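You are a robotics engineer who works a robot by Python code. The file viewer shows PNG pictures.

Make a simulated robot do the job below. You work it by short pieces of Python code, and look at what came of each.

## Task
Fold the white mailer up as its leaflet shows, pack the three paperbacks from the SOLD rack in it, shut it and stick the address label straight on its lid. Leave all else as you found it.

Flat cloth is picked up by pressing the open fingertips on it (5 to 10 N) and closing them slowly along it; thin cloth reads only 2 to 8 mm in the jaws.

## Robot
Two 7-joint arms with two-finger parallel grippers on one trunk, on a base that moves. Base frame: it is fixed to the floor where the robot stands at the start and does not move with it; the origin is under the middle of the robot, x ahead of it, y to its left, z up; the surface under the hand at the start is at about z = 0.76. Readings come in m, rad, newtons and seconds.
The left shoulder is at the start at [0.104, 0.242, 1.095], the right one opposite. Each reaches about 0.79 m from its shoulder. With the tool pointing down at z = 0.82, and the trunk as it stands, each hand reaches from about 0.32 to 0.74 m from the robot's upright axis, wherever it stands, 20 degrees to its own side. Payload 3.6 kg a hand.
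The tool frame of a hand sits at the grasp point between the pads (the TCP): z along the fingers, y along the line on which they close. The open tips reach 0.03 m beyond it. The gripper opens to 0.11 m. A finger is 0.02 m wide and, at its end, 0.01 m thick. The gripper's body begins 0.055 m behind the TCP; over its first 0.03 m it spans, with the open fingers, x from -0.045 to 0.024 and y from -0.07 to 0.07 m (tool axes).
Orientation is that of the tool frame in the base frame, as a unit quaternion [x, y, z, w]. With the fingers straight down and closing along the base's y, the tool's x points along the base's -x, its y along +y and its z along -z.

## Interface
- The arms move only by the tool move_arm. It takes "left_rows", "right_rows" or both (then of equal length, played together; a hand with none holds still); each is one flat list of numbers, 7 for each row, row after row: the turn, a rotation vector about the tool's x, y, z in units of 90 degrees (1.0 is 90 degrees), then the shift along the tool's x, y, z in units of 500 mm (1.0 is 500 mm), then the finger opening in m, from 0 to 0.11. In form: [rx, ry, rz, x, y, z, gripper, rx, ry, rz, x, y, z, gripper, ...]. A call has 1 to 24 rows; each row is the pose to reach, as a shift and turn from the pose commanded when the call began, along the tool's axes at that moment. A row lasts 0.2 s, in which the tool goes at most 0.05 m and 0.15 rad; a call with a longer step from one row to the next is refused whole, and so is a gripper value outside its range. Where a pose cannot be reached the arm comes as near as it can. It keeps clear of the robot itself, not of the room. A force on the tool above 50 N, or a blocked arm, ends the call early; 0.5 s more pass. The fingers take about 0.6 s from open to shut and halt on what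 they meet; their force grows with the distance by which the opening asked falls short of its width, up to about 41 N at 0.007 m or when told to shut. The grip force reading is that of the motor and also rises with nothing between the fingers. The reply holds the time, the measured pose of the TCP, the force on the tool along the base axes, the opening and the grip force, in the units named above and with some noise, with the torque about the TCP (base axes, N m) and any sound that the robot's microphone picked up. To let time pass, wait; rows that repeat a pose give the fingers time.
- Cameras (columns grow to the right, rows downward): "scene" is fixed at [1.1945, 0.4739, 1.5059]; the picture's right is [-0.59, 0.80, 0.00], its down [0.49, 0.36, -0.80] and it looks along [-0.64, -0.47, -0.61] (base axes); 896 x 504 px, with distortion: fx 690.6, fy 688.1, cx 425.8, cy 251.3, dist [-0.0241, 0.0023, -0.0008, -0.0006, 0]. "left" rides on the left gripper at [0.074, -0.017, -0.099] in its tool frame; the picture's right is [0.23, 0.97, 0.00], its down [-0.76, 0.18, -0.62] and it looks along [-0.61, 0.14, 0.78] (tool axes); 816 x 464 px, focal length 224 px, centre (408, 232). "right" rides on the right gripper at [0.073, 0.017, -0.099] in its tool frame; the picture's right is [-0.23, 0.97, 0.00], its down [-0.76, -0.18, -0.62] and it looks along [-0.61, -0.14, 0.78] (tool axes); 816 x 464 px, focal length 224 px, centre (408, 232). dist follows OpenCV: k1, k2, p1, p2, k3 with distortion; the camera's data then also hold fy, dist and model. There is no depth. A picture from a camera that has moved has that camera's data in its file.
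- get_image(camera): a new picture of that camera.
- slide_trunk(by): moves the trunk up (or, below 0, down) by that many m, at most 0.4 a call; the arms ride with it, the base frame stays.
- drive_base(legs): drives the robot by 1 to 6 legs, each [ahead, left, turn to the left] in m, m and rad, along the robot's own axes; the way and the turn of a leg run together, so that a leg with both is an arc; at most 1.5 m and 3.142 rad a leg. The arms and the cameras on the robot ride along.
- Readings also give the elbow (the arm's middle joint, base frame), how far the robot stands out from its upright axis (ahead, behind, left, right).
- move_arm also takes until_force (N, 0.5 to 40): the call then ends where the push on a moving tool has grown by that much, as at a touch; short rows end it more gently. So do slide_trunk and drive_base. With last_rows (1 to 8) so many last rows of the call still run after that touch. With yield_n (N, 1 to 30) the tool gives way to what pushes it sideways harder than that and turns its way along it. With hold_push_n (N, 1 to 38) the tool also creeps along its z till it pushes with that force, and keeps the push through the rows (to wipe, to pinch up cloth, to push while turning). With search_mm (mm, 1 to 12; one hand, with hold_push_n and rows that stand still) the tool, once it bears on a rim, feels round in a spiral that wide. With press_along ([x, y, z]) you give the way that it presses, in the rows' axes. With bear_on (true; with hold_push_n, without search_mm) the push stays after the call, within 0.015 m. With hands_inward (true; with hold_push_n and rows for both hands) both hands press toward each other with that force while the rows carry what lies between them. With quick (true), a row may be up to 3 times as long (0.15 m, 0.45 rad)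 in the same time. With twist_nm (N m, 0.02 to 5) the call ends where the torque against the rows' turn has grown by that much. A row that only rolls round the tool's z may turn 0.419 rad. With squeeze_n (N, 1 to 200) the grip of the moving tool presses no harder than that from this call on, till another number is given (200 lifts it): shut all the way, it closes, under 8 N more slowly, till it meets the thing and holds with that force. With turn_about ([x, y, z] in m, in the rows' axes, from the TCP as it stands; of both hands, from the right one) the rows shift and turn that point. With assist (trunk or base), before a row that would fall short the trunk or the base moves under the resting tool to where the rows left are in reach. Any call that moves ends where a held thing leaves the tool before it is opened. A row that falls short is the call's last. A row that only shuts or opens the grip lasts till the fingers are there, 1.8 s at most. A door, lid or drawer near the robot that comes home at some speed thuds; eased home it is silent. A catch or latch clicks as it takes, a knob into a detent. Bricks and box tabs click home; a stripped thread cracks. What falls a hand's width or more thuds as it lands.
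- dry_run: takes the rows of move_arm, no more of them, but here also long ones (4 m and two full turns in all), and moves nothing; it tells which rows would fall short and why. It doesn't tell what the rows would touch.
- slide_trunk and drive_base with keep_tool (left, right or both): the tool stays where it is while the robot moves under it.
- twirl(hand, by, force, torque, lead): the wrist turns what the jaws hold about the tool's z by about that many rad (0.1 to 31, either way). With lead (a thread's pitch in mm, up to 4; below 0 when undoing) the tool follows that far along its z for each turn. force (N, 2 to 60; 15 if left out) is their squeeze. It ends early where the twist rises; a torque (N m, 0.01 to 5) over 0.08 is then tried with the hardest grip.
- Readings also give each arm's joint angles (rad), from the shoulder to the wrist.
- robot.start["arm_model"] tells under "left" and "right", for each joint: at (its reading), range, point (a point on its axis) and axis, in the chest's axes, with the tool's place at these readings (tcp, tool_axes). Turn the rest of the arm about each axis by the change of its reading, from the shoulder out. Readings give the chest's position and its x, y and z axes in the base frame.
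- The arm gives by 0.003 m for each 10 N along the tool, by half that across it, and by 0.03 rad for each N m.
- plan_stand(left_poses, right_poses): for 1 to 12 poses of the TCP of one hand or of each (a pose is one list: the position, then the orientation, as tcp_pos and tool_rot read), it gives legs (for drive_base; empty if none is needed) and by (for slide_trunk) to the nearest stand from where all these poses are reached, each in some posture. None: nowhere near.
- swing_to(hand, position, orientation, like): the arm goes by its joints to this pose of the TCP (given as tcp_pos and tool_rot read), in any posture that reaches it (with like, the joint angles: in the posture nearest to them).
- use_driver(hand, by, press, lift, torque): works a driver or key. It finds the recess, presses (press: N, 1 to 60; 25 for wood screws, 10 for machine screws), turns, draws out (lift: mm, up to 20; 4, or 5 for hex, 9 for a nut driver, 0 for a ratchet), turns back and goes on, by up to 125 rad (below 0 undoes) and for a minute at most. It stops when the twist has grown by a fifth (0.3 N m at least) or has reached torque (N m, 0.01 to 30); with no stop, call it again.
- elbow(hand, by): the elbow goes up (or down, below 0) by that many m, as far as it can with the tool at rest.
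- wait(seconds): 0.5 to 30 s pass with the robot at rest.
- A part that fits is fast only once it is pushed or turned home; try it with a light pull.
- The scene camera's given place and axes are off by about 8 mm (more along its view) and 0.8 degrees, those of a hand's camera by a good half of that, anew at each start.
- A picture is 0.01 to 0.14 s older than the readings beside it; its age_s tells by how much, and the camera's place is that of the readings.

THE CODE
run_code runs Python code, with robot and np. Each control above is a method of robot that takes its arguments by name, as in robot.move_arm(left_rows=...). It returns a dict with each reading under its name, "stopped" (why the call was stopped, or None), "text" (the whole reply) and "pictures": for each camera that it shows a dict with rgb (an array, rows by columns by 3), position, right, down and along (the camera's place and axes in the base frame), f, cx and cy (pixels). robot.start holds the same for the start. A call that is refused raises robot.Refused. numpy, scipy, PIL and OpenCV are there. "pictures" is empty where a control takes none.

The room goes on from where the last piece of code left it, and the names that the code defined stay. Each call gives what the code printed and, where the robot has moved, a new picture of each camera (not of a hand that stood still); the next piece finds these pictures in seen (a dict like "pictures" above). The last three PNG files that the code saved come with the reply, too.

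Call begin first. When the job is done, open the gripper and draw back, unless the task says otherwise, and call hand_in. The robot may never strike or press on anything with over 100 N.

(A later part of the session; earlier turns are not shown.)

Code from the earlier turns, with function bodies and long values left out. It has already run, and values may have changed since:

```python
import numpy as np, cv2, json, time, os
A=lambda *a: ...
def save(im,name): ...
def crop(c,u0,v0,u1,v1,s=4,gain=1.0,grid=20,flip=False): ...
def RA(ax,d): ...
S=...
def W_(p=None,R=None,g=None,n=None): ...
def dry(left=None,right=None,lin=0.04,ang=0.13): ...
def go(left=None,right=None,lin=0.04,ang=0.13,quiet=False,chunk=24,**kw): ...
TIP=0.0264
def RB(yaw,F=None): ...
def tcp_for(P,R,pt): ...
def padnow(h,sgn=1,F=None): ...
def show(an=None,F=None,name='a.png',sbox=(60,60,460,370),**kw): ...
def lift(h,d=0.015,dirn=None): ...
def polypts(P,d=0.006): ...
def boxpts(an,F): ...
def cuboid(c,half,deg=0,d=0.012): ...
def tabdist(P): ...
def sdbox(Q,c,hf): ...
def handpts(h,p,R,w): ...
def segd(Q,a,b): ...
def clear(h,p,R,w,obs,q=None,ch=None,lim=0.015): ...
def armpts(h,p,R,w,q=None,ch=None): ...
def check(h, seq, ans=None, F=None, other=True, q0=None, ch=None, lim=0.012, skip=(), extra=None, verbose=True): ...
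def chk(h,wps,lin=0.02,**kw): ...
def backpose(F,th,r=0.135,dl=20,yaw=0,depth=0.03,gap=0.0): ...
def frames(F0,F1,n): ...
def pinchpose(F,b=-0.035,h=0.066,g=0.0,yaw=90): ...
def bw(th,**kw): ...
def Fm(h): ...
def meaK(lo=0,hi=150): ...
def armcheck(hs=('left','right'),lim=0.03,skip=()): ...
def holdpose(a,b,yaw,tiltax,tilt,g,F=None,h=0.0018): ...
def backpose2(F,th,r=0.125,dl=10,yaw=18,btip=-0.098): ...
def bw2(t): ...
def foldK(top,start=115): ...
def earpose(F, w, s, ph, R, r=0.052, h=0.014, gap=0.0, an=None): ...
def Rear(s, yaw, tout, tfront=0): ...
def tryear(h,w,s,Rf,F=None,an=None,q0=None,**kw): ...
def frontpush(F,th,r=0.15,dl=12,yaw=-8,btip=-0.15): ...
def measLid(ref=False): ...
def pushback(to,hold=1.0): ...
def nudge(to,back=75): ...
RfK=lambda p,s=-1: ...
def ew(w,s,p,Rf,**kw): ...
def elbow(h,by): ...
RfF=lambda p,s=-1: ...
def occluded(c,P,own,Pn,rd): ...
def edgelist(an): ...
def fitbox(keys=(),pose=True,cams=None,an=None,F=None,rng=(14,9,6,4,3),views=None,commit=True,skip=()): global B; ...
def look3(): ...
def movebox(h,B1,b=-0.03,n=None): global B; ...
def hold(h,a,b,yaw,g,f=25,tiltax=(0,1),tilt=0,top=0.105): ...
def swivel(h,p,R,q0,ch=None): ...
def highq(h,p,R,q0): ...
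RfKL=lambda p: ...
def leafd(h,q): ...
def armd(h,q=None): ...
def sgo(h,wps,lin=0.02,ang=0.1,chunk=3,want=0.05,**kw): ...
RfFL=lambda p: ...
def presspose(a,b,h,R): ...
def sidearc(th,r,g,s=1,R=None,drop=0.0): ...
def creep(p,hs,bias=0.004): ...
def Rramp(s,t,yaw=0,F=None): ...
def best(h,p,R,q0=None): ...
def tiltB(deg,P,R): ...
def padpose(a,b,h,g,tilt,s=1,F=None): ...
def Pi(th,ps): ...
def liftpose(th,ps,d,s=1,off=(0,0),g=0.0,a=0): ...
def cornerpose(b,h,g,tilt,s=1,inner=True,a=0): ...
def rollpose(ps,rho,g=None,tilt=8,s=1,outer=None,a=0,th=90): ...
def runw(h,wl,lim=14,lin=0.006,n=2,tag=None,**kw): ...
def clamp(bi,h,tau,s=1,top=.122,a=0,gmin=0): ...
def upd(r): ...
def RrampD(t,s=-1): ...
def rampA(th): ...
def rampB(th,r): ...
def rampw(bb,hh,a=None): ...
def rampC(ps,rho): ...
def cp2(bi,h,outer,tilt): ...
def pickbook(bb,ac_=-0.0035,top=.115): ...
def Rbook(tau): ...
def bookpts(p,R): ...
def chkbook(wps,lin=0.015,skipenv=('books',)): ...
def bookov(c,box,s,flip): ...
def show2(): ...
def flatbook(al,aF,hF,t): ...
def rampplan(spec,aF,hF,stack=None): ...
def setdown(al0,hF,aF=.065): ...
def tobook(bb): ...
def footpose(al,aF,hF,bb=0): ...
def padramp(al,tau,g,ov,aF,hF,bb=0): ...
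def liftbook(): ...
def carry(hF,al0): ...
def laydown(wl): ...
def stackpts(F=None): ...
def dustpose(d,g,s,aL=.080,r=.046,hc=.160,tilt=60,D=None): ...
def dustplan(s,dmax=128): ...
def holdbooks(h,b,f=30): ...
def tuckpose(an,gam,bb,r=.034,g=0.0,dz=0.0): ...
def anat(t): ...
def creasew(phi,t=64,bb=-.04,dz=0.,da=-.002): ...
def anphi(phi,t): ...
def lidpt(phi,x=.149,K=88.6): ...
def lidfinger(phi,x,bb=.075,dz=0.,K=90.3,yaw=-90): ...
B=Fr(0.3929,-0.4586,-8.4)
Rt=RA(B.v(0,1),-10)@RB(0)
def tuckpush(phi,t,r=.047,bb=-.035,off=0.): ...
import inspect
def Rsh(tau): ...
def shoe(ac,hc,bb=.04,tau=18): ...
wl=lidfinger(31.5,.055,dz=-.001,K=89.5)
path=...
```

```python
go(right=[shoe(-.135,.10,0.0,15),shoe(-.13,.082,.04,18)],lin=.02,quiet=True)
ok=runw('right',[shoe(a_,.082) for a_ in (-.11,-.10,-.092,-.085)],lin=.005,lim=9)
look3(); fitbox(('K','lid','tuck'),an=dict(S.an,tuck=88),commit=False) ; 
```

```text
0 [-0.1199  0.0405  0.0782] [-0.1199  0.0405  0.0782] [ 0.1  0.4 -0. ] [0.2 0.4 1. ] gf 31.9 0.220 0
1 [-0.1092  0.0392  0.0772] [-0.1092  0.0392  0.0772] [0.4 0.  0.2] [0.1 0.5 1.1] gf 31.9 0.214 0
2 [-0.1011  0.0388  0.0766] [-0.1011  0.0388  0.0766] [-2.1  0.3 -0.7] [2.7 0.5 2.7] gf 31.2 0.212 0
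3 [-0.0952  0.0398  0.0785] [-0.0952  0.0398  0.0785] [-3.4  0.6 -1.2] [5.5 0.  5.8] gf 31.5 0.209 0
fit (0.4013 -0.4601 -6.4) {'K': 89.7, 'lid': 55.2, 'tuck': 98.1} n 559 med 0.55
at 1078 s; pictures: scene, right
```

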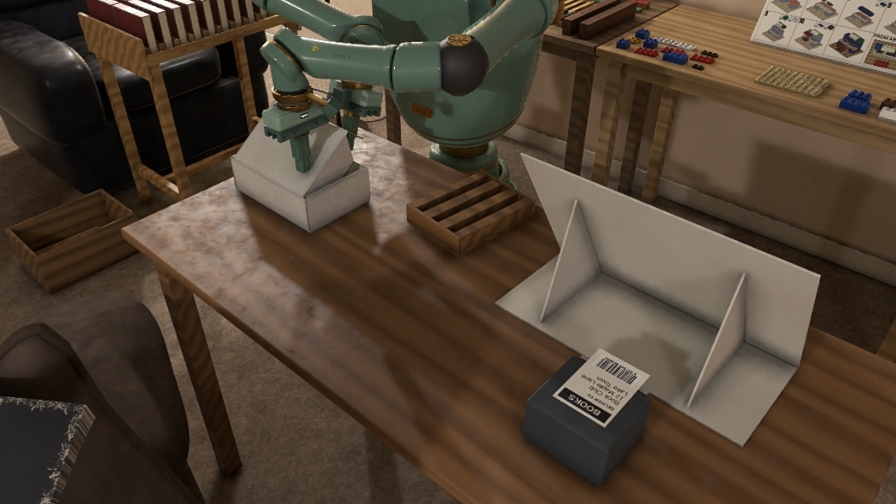

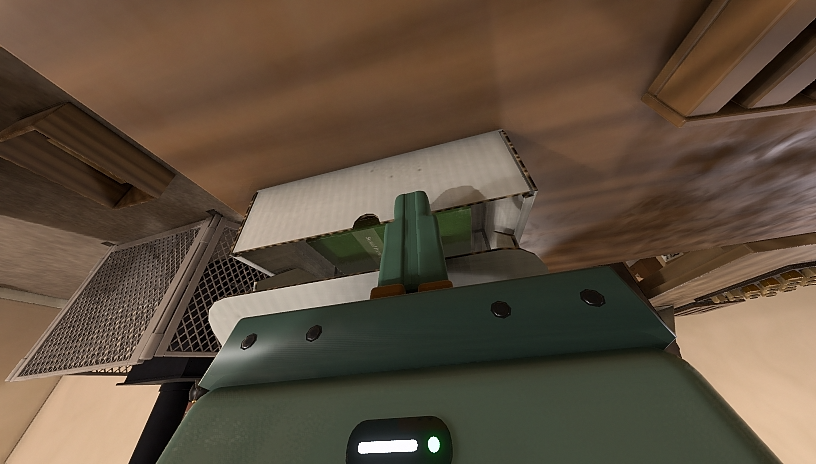

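```python
fitbox(('K','lid','tuck'),an=dict(S.an,lid=55,tuck=98)); show(sbox=(200,60,440,250))
save(crop(S.c['left'],60,30,400,330,4),'l.png')
```

```text
fit (0.4014 -0.4597 -6.3) {'K': 90.0, 'lid': 53.6, 'tuck': 123.3} n 575 med 0.44
at 1078 s; pictures: a.png, l.png
```

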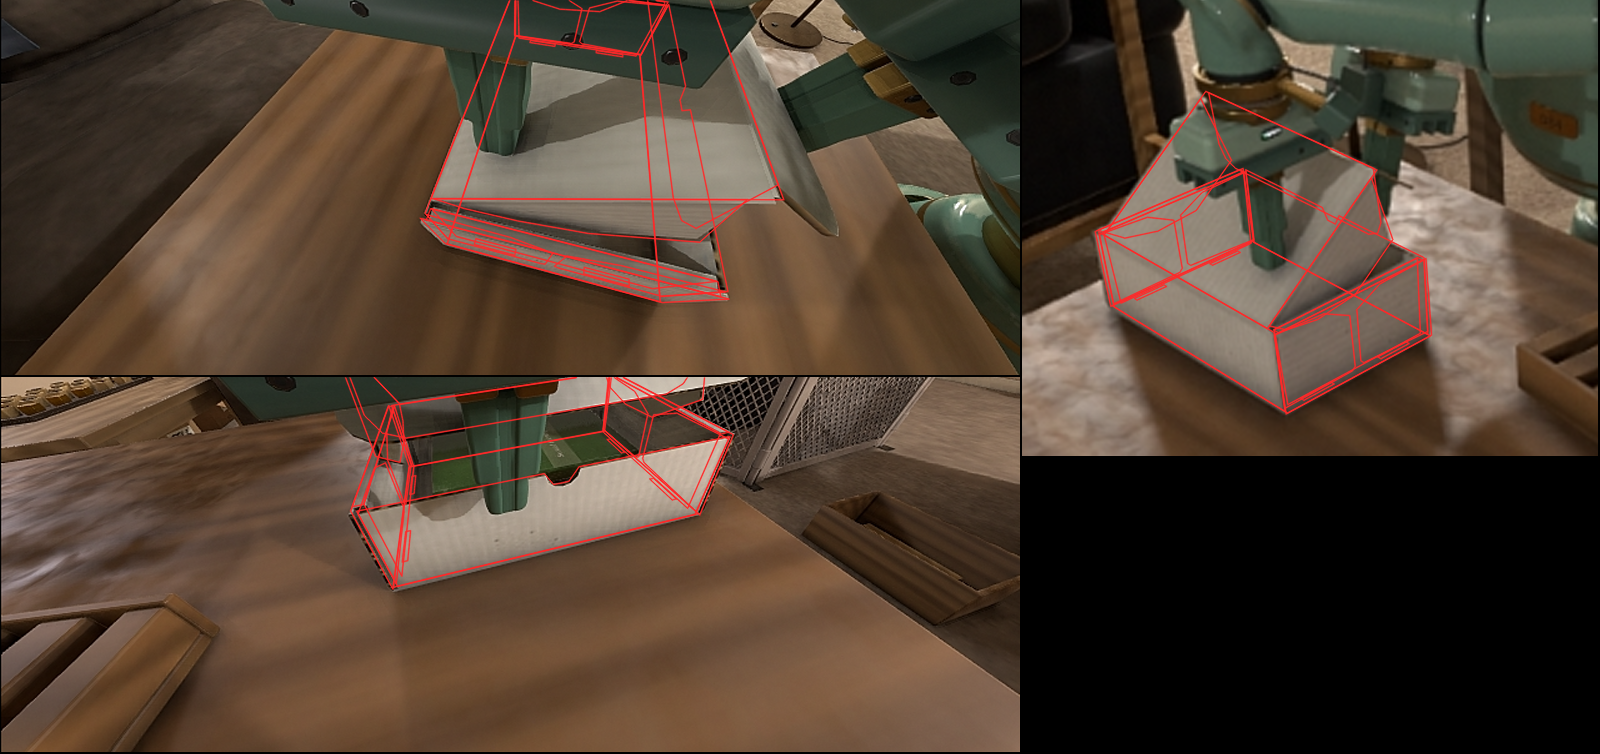

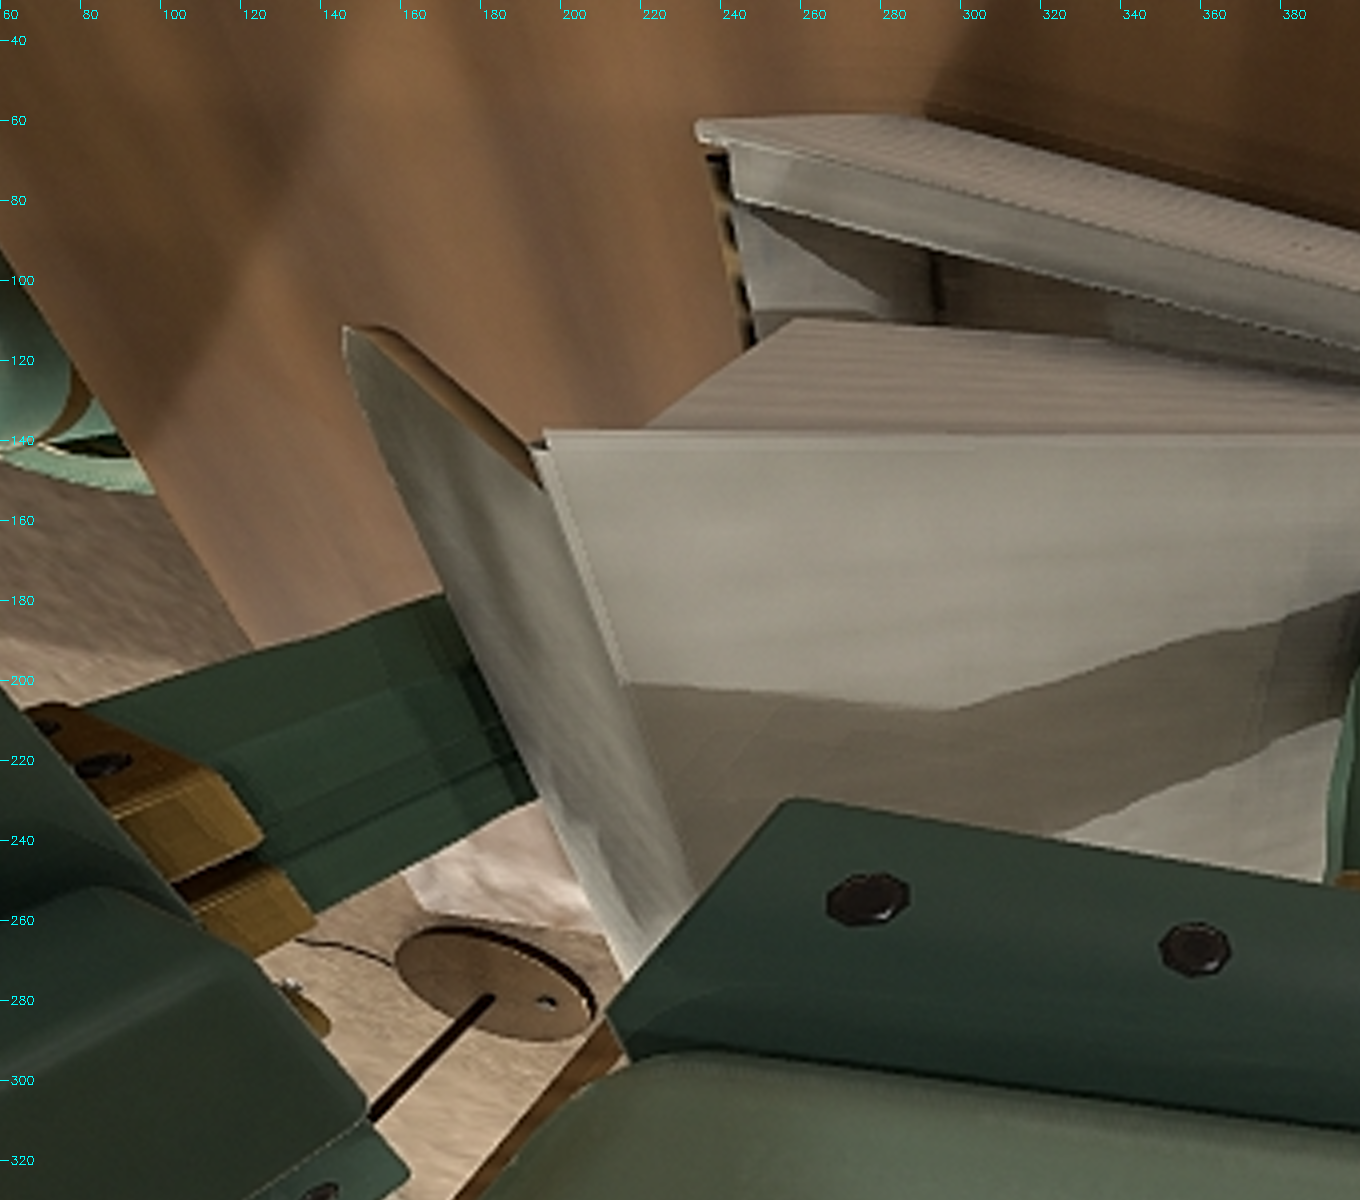

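```python
ok=runw('right',[shoe(-.10,.082),shoe(-.118,.085),shoe(-.122,.110,.04,0)],lin=.008,lim=9)
look3(); fitbox(('K','lid','tuck'),an=dict(S.an,K=89,lid=59,tuck=62)); show(sbox=(200,60,440,250))
print(padnow('left'),Fm('left'))
```

```text
0 [-0.1102  0.0391  0.0777] [-0.1102  0.0391  0.0777] [-0.3 -0.   0. ] [0.4 0.5 0.6] gf 31.8 0.215 0
1 [-0.1263  0.039   0.0817] [-0.1263  0.039   0.0817] [0.4 0.  0. ] [0.4 0.4 1.3] gf 31.6 0.227 0
2 [-0.1311  0.0393  0.1093] [-0.1311  0.0393  0.1093] [ 0.3 -0.   0.2] [0.2 0.2 0.5] gf 31.5 0.235 0
fit (0.4019 -0.4599 -6.3) {'K': 90.4, 'lid': 57.6, 'tuck': 61.8} n 515 med 0.45
[0.0416 0.0782 0.1031] [0.2 0.2 0.5]
at 1081 s; pictures: scene, right, a.png
```

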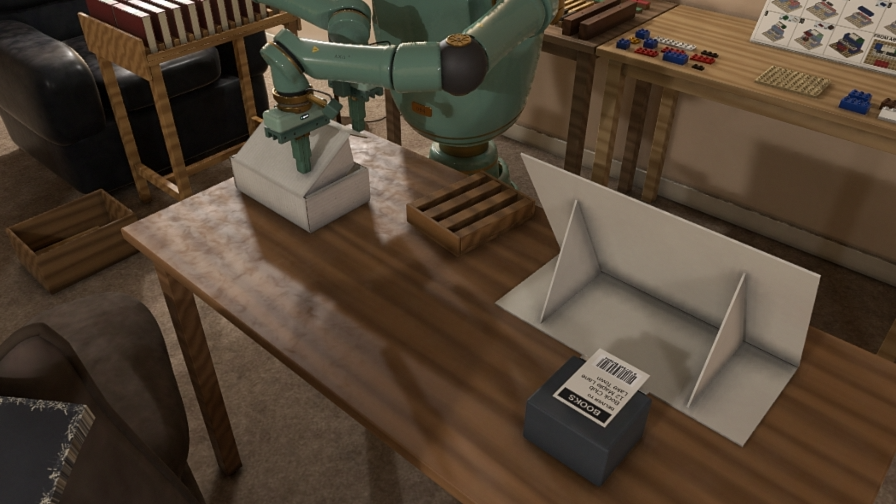

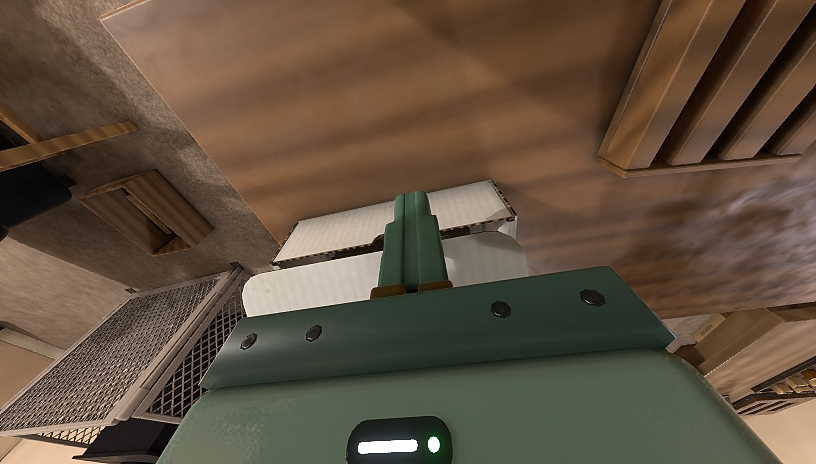

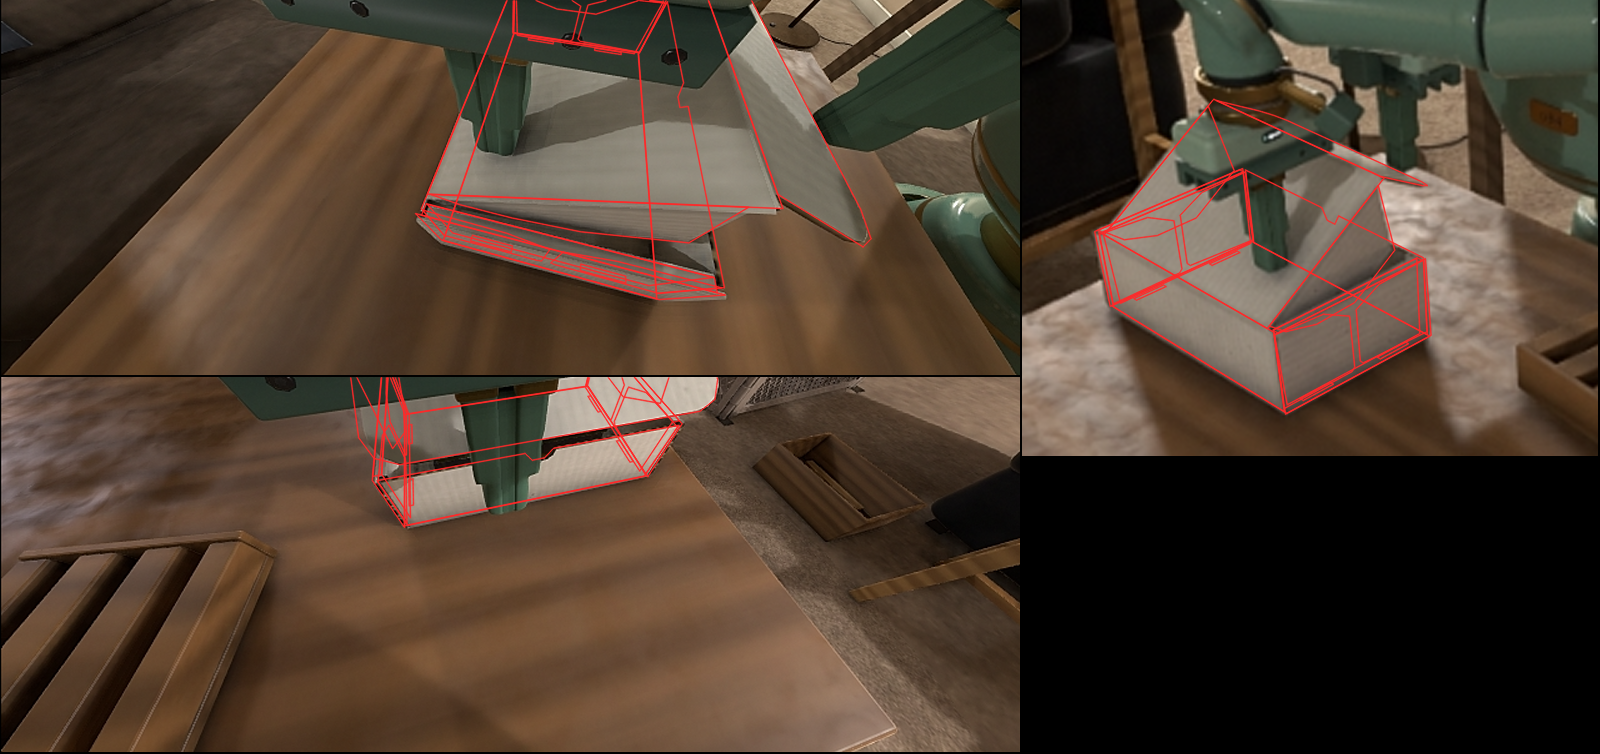

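```python
def edge(phi,t):
    q=lidpt(phi,.149,89.7); be=np.radians(t-phi); return q+.066*A(-np.cos(be),-np.sin(be))
def shoet(t,phi=32,d=.007,tau=0,bb=.04):
    e=edge(phi,t); return shoe(e[0]-.001+d*np.tan(np.radians(tau)),e[1]-d,bb,tau)
for t in (62,70,78,86,92,98,104): print(t,edge(32,t).round(4))
ok=runw('right',[shoet(62,d=.006),shoet(70,d=.007),shoet(78,d=.008),shoet(85,d=.008),shoet(91,d=.009,tau=3)],lin=.005,lim=8)
look3(); show(an=dict(S.an,tuck=90),sbox=(200,60,440,250))
```

```text
62 [-0.1071  0.1204]
70 [-0.102   0.1127]
78 [-0.0958  0.1059]
86 [-0.0888  0.1   ]
92 [-0.083   0.0962]
98 [-0.0768  0.0931]
104 [-0.0704  0.0906]
0 [-0.1175  0.0392  0.1132] [-0.1175  0.0392  0.1132] [-0.6  0.1 -0. ] [0.2 0.2 1. ] gf 32.0 0.236 0
1 [-0.1129  0.0392  0.1042] [-0.1129  0.0392  0.1042] [-1.2  1.   0.1] [1.2 0.1 1.1] gf 31.9 0.226 0
2 [-0.1063  0.0398  0.0967] [-0.1063  0.0398  0.0967] [-1.6 -1.3  0.1] [0.9 0.4 1. ] gf 31.5 0.217 0
3 [-0.1011  0.0401  0.0923] [-0.1011  0.0401  0.0923] [-2.8 -0.1  0. ] [1.6 0.6 1. ] gf 31.6 0.212 0
4 [-0.0946  0.0386  0.0859] [-0.0946  0.0386  0.0859] [-2.3 -0.1  0.7] [1.  0.4 0.3] gf 31.7 0.206 0
at 1086 s; pictures: scene, right, a.png
```

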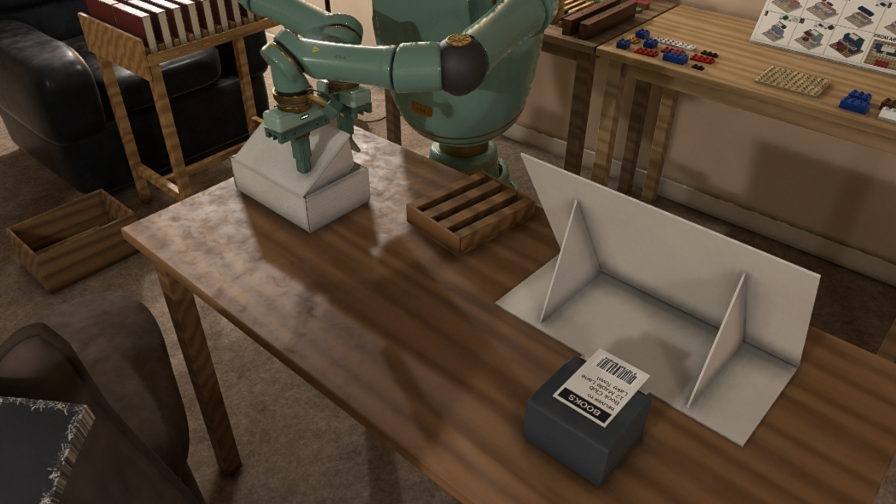

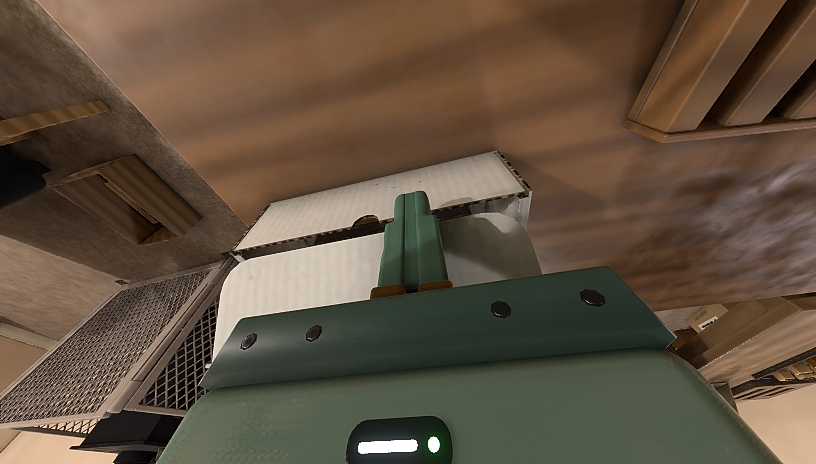

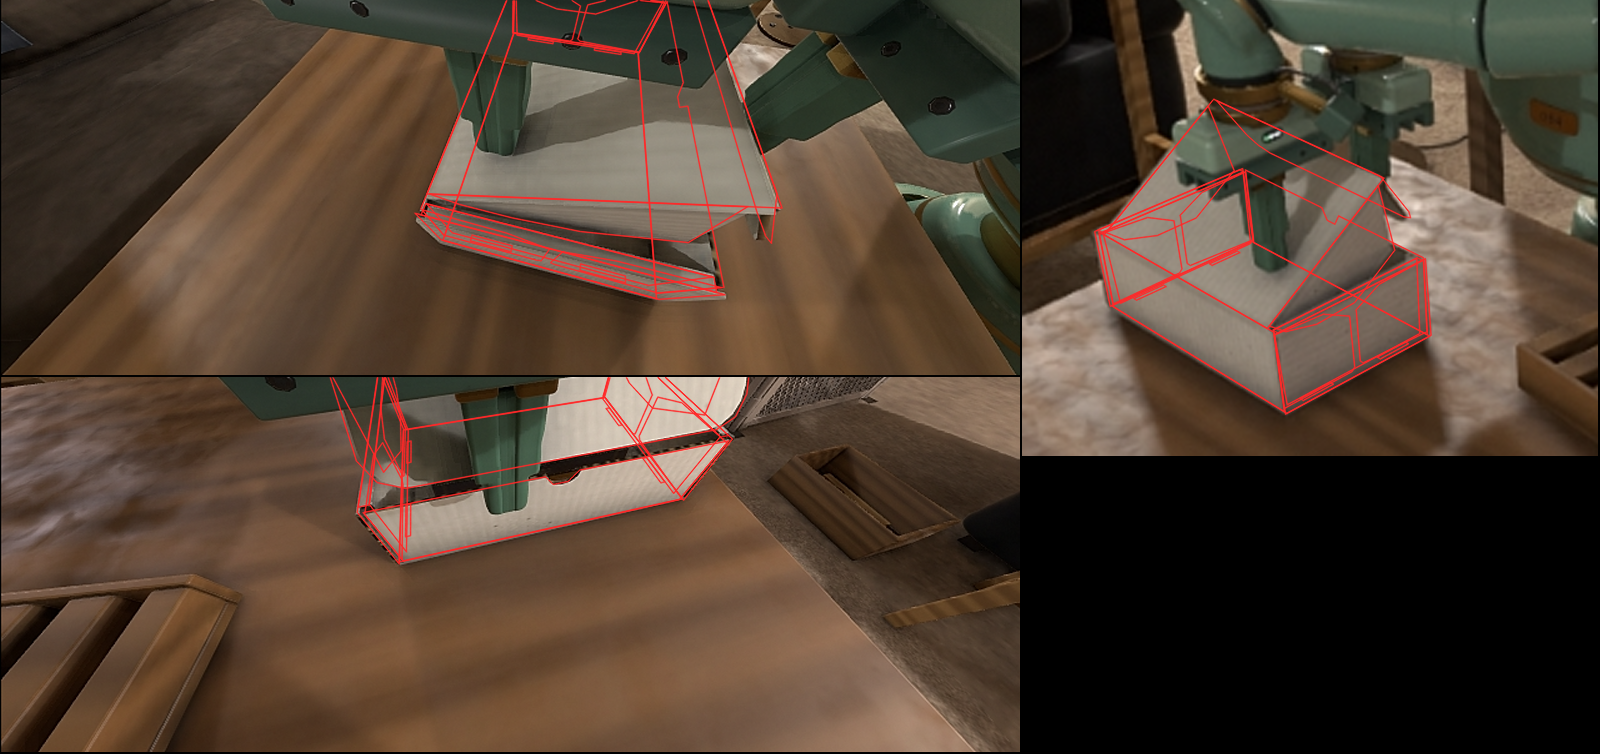

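```python
path=[shoe(-.078,.083,.04,7),shoe(-.074,.082,.04,10),shoe(-.0705,.082,.04,12)]
chk('right',path,skip=('tuck',))
ok=runw('right',path,lin=.004,lim=8)
look3(); fitbox(('K','lid','tuck'),an=dict(S.an,K=89.5,lid=59.5,tuck=103),rng=(6,4,3)); show(sbox=(200,60,440,250))
print(edge(180-S.an['K']-S.an['lid'],S.an['tuck']),padnow('right'))
save(crop(S.c['left'],140,40,320,200,6),'l.png')
```

```text
right ik 0.000 margin 0.54 | tip+/F 6@2, tip-/F 6@2
0 [-0.0884  0.0389  0.0815] [-0.0884  0.0389  0.0815] [-2.  -0.   0.3] [ 0.4 -0.   0.1] gf 31.4 0.202 0
1 [-0.0847  0.0394  0.079 ] [-0.0847  0.0394  0.079 ] [-2.1  0.5  0.1] [ 0.3 -0.3  0.5] gf 32.1 0.201 0
2 [-0.0814  0.0392  0.0782] [-0.0814  0.0392  0.0782] [-2.3  0.2  0.5] [ 1.2 -0.2  0.9] gf 32.1 0.200 0
fit (0.4019 -0.4601 -6.3) {'K': 90.3, 'lid': 58.2, 'tuck': 104.7} n 532 med 0.45
[-0.0698  0.089 ] [-0.0814  0.0394  0.0782]
at 1088 s; pictures: scene, right, a.png, l.png
```

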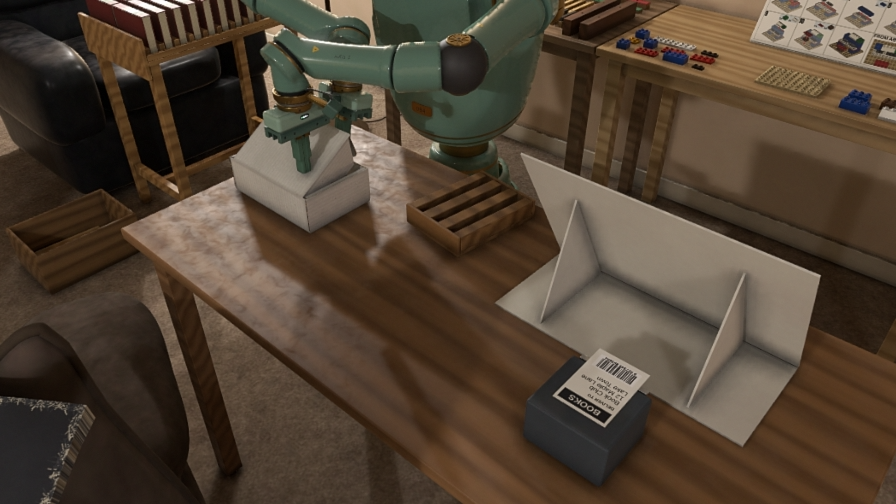

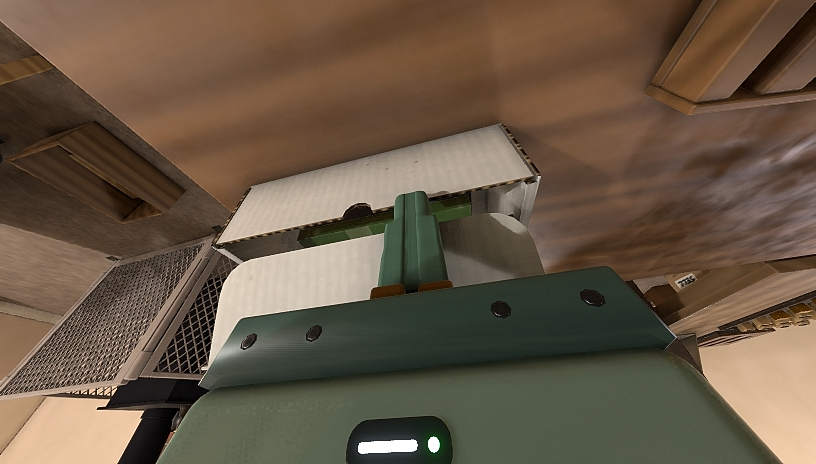

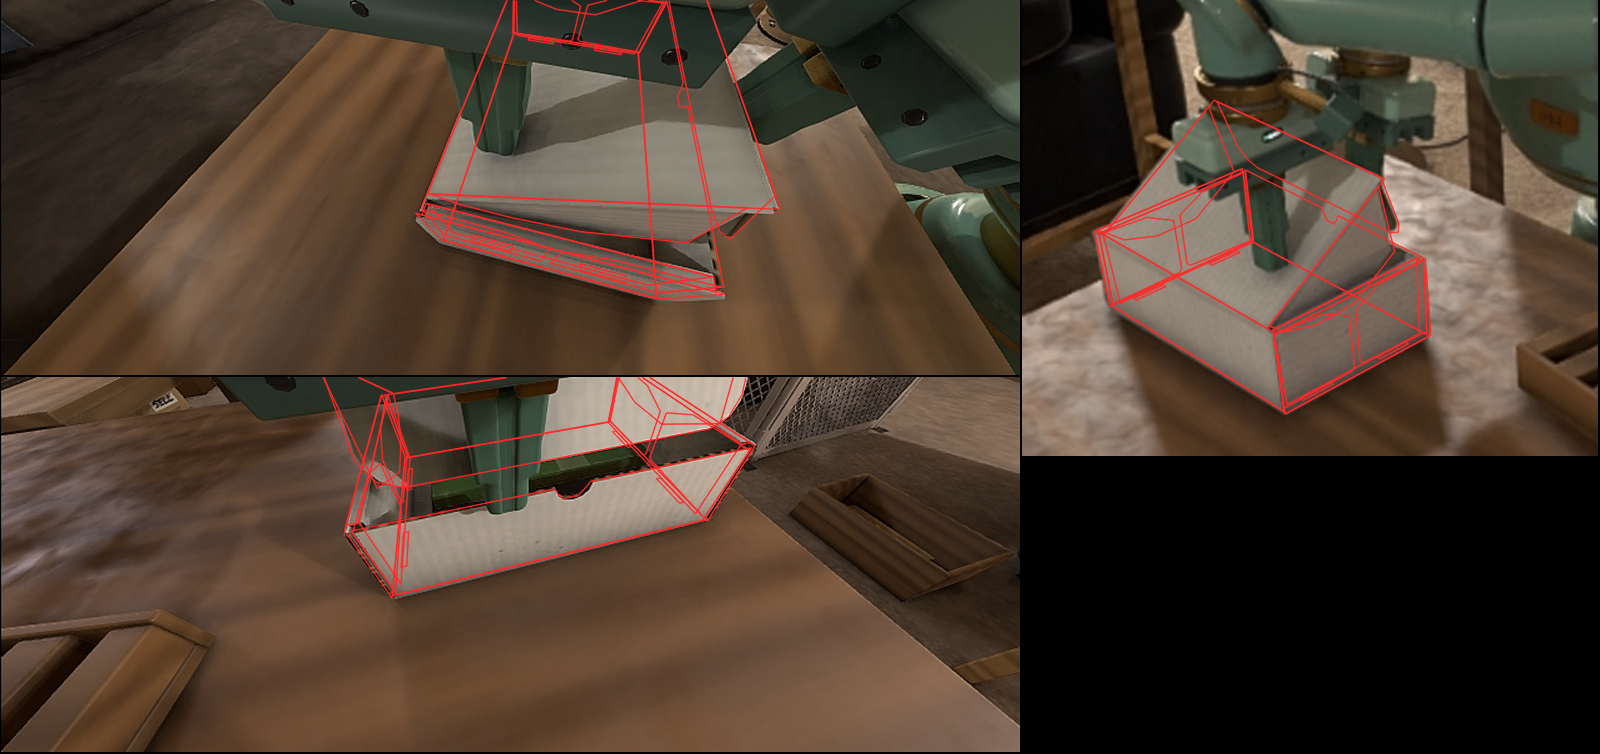

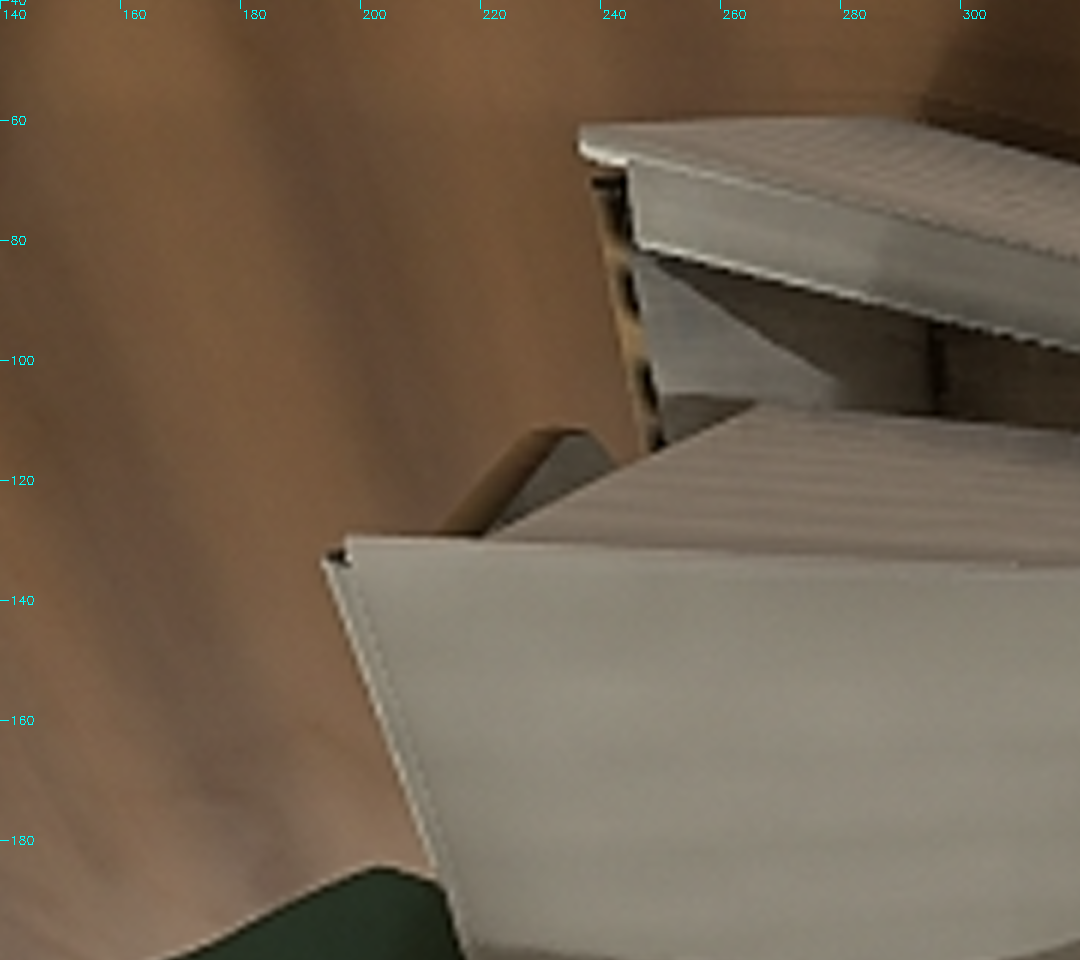

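```python
ok=runw('left',[lidfinger(ph,.055,dz=-.002,K=90) for ph in (29,26,23,20)],lin=.003,lim=12)
look3(); fitbox(('K','lid','tuck'),an=dict(S.an,K=89.5,lid=69,tuck=104),rng=(6,4,3)); show(sbox=(200,60,440,250))
print(edge(180-S.an['K']-S.an['lid'],S.an['tuck']),padnow('right'))
```

```text
0 [0.0411 0.0781 0.1027] [0.0412 0.0781 0.1027] [2.8 4.9 7. ] [-2.7 -0.3 -2.1] gf 30.6 0.143 0
1 [0.0386 0.0766 0.0975] [0.0387 0.0766 0.0975] [2.5 3.2 5.7] [-2.7  0.1 -1.3] gf 30.6 0.142 0
2 [0.0369 0.0758 0.095 ] [0.037  0.0758 0.095 ] [0.6 1.8 2. ] [-2.1  0.5  0.4] gf 30.4 0.142 0
3 [0.0361 0.0762 0.0938] [0.0362 0.0762 0.0938] [0.2 2.  2.7] [-2.5  0.4  0.2] gf 30.3 0.142 0
fit (0.4016 -0.4600 -6.0) {'K': 89.9, 'lid': 70.2, 'tuck': 104.2} n 513 med 0.45
[-0.0703  0.0595] [-0.0801  0.041   0.0785]
at 1092 s; pictures: scene, left, a.png
```

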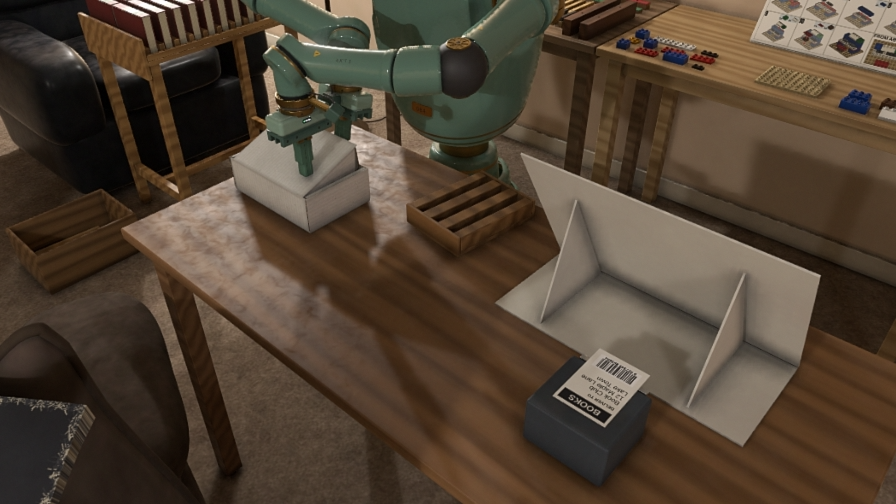

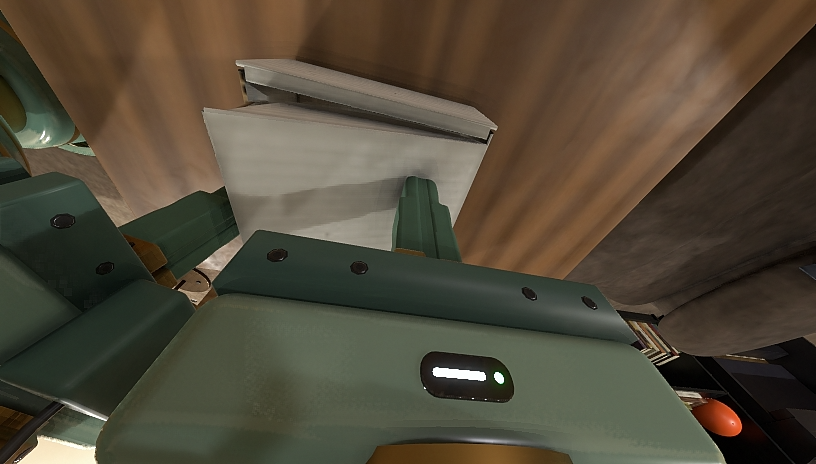

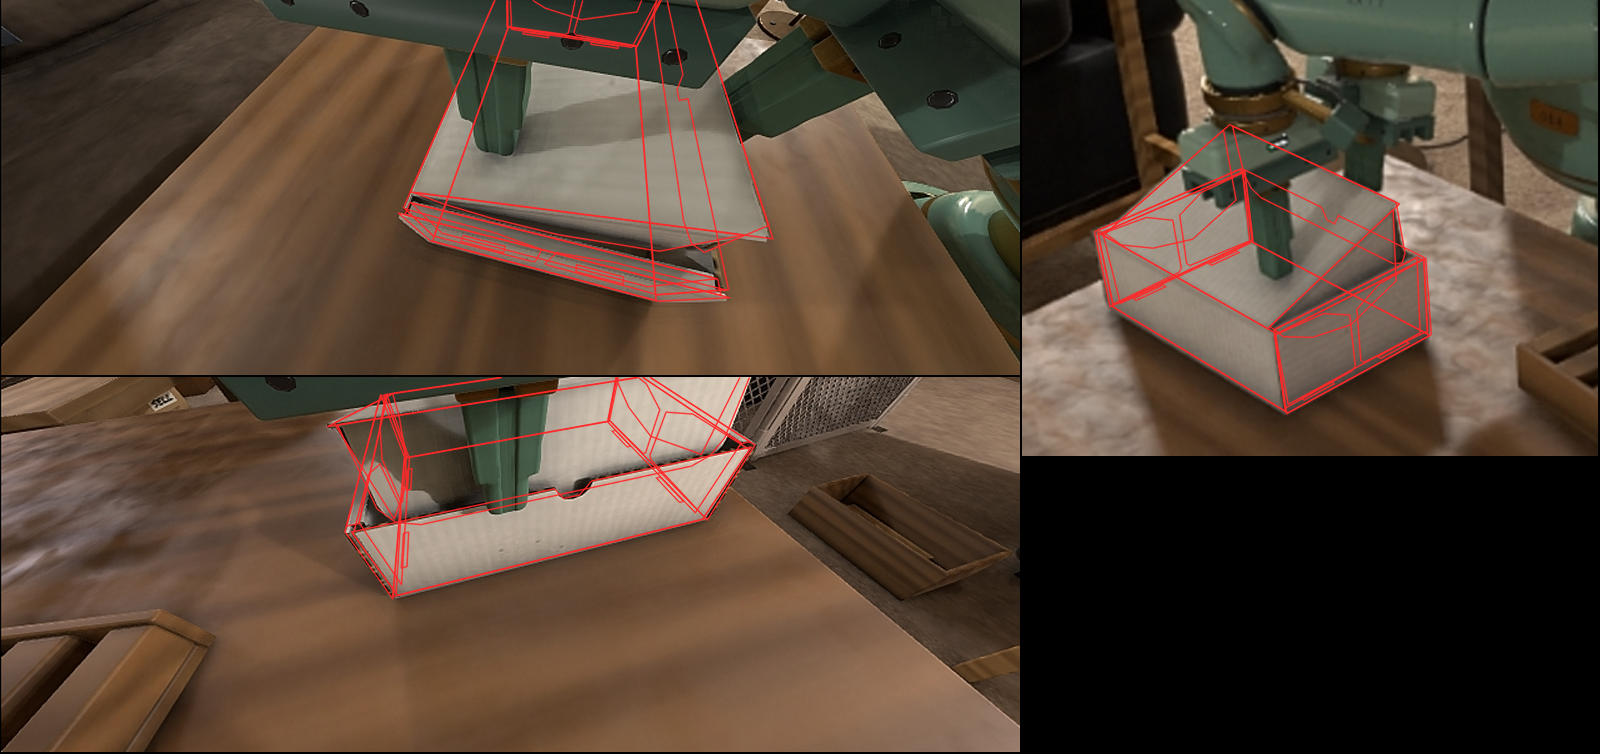

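```python
ok=runw('right',[shoe(-.076,.083,.04,12),shoe(-.09,.088,.04,12)],lin=.004,lim=8)
ok=runw('left',[lidfinger(ph,.055,dz=-.002,K=90) for ph in (17,14)],lin=.003,lim=14)
look3(); fitbox(('K','lid','tuck'),an=dict(S.an,K=89.5,lid=75,tuck=96),rng=(6,4,3)); show(sbox=(200,60,440,250))
print(edge(180-S.an['K']-S.an['lid'],S.an['tuck']),padnow('right'))
```

```text
0 [-0.0845  0.0386  0.0813] [-0.0845  0.0386  0.0813] [-0.   0.   0.2] [0.2 1.9 3. ] gf 31.3 0.203 0
1 [-0.1002  0.0392  0.0842] [-0.1002  0.0392  0.0842] [-0.4 -0.4 -0.4] [0.5 1.8 3.3] gf 32.0 0.213 0
0 [0.0351 0.0746 0.0908] [0.0352 0.0746 0.0908] [1.8 0.4 3.2] [ 0.1 -0.2 -0.2] gf 31.2 0.140 0
1 [0.0347 0.0758 0.0879] [0.0348 0.0758 0.0879] [1.6 0.2 4. ] [ 0.2 -0.  -0. ] gf 30.6 0.140 0
fit (0.4012 -0.4591 -6.1) {'K': 89.4, 'lid': 76.0, 'tuck': 99.2} n 494 med 0.48
[-0.074   0.0463] [-0.0995  0.0381  0.0842]
at 1095 s; pictures: scene, right, left, a.png
```

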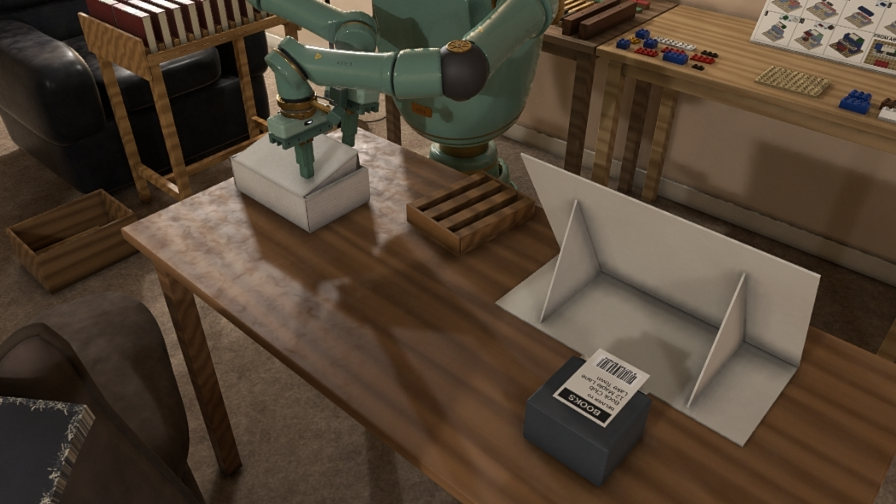

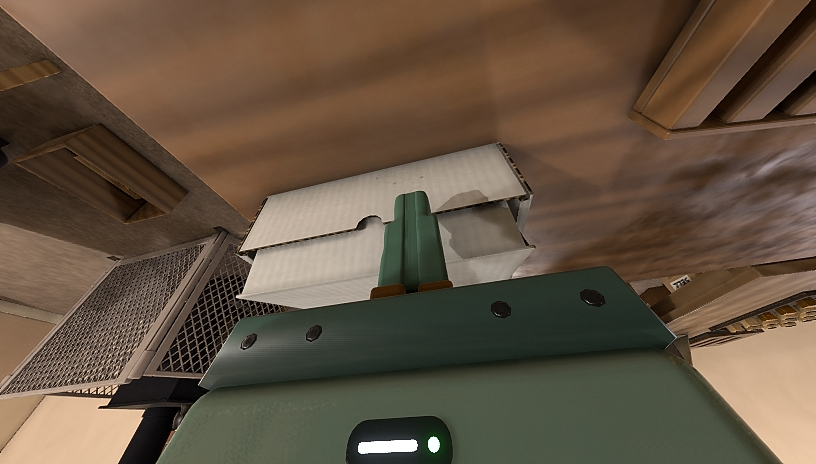

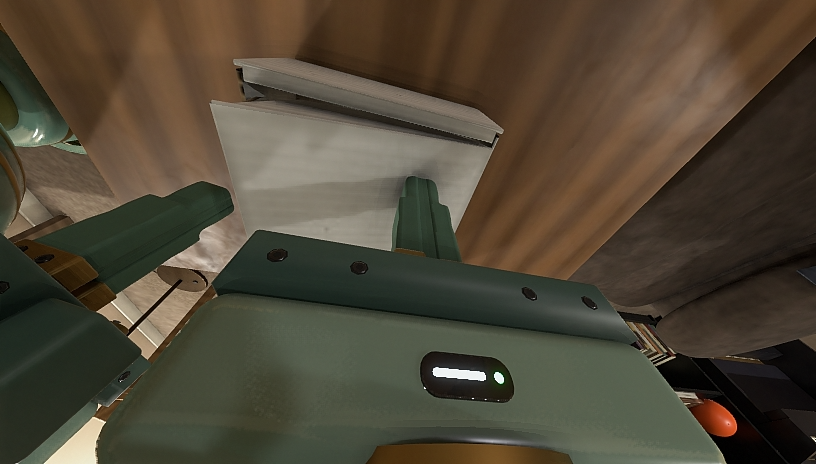

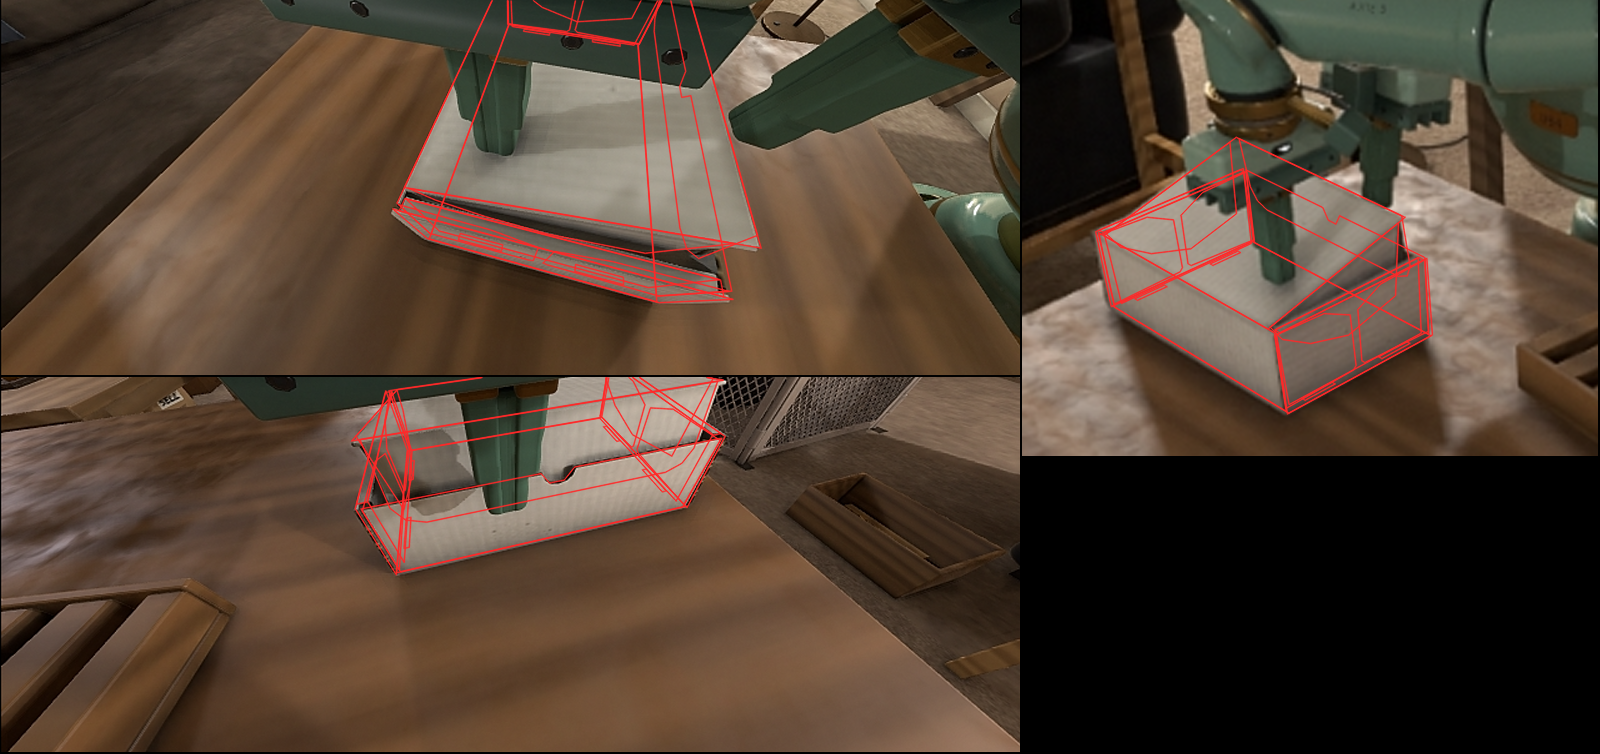

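```python
def onlid(phi,x=.138,bb=-.045,dz=0.):
    q=lidpt(phi,x,89.7); f=np.radians(phi)
    return W_(B.p(q[0]+.0095,bb,q[1]+.001+dz+TIP),RB(0),0.0)
path=[shoe(-.095,.125,0.0,10),shoe(-.08,.13,-.045,5),onlid(14.6,dz=.008)]
chk('right',path)
go(right=path,lin=.02,quiet=True)
ok=runw('right',[onlid(ph) for ph in (14,11,8)],lin=.004,lim=12)
if ok:
    lift('left',.05)
look3(); fitbox(('K','lid'),an=dict(S.an,K=89.5,lid=82,tuck=94),rng=(6,4,3)); show(sbox=(200,60,440,250))
```

```text
right ik 0.000 margin 0.38 | tip+/lid 9@8, tip-/lid 9@8, tip+/tuck 10@7, tip-/tuck 10@7
0 [-0.0478 -0.0462  0.107 ] [-0.0478 -0.0462  0.107 ] [0.1 0.4 0. ] [ 1.6 -0.1  2.3] gf 32.5 0.222 0
1 [-0.0493 -0.0469  0.1012] [-0.0493 -0.0469  0.1012] [ 0.2 -0.2  0.9] [-0.4 -0.3 -0.1] gf 31.4 0.216 0
2 [-0.0522 -0.0457  0.0939] [-0.0522 -0.0457  0.0939] [-0.2 -0.5  1. ] [-0.1 -0.5  0.2] gf 31.6 0.208 0
fit (0.4010 -0.4592 -6.1) {'K': 90.0, 'lid': 82.3} n 592 med 0.32
at 1102 s; pictures: scene, right, left, a.png
```

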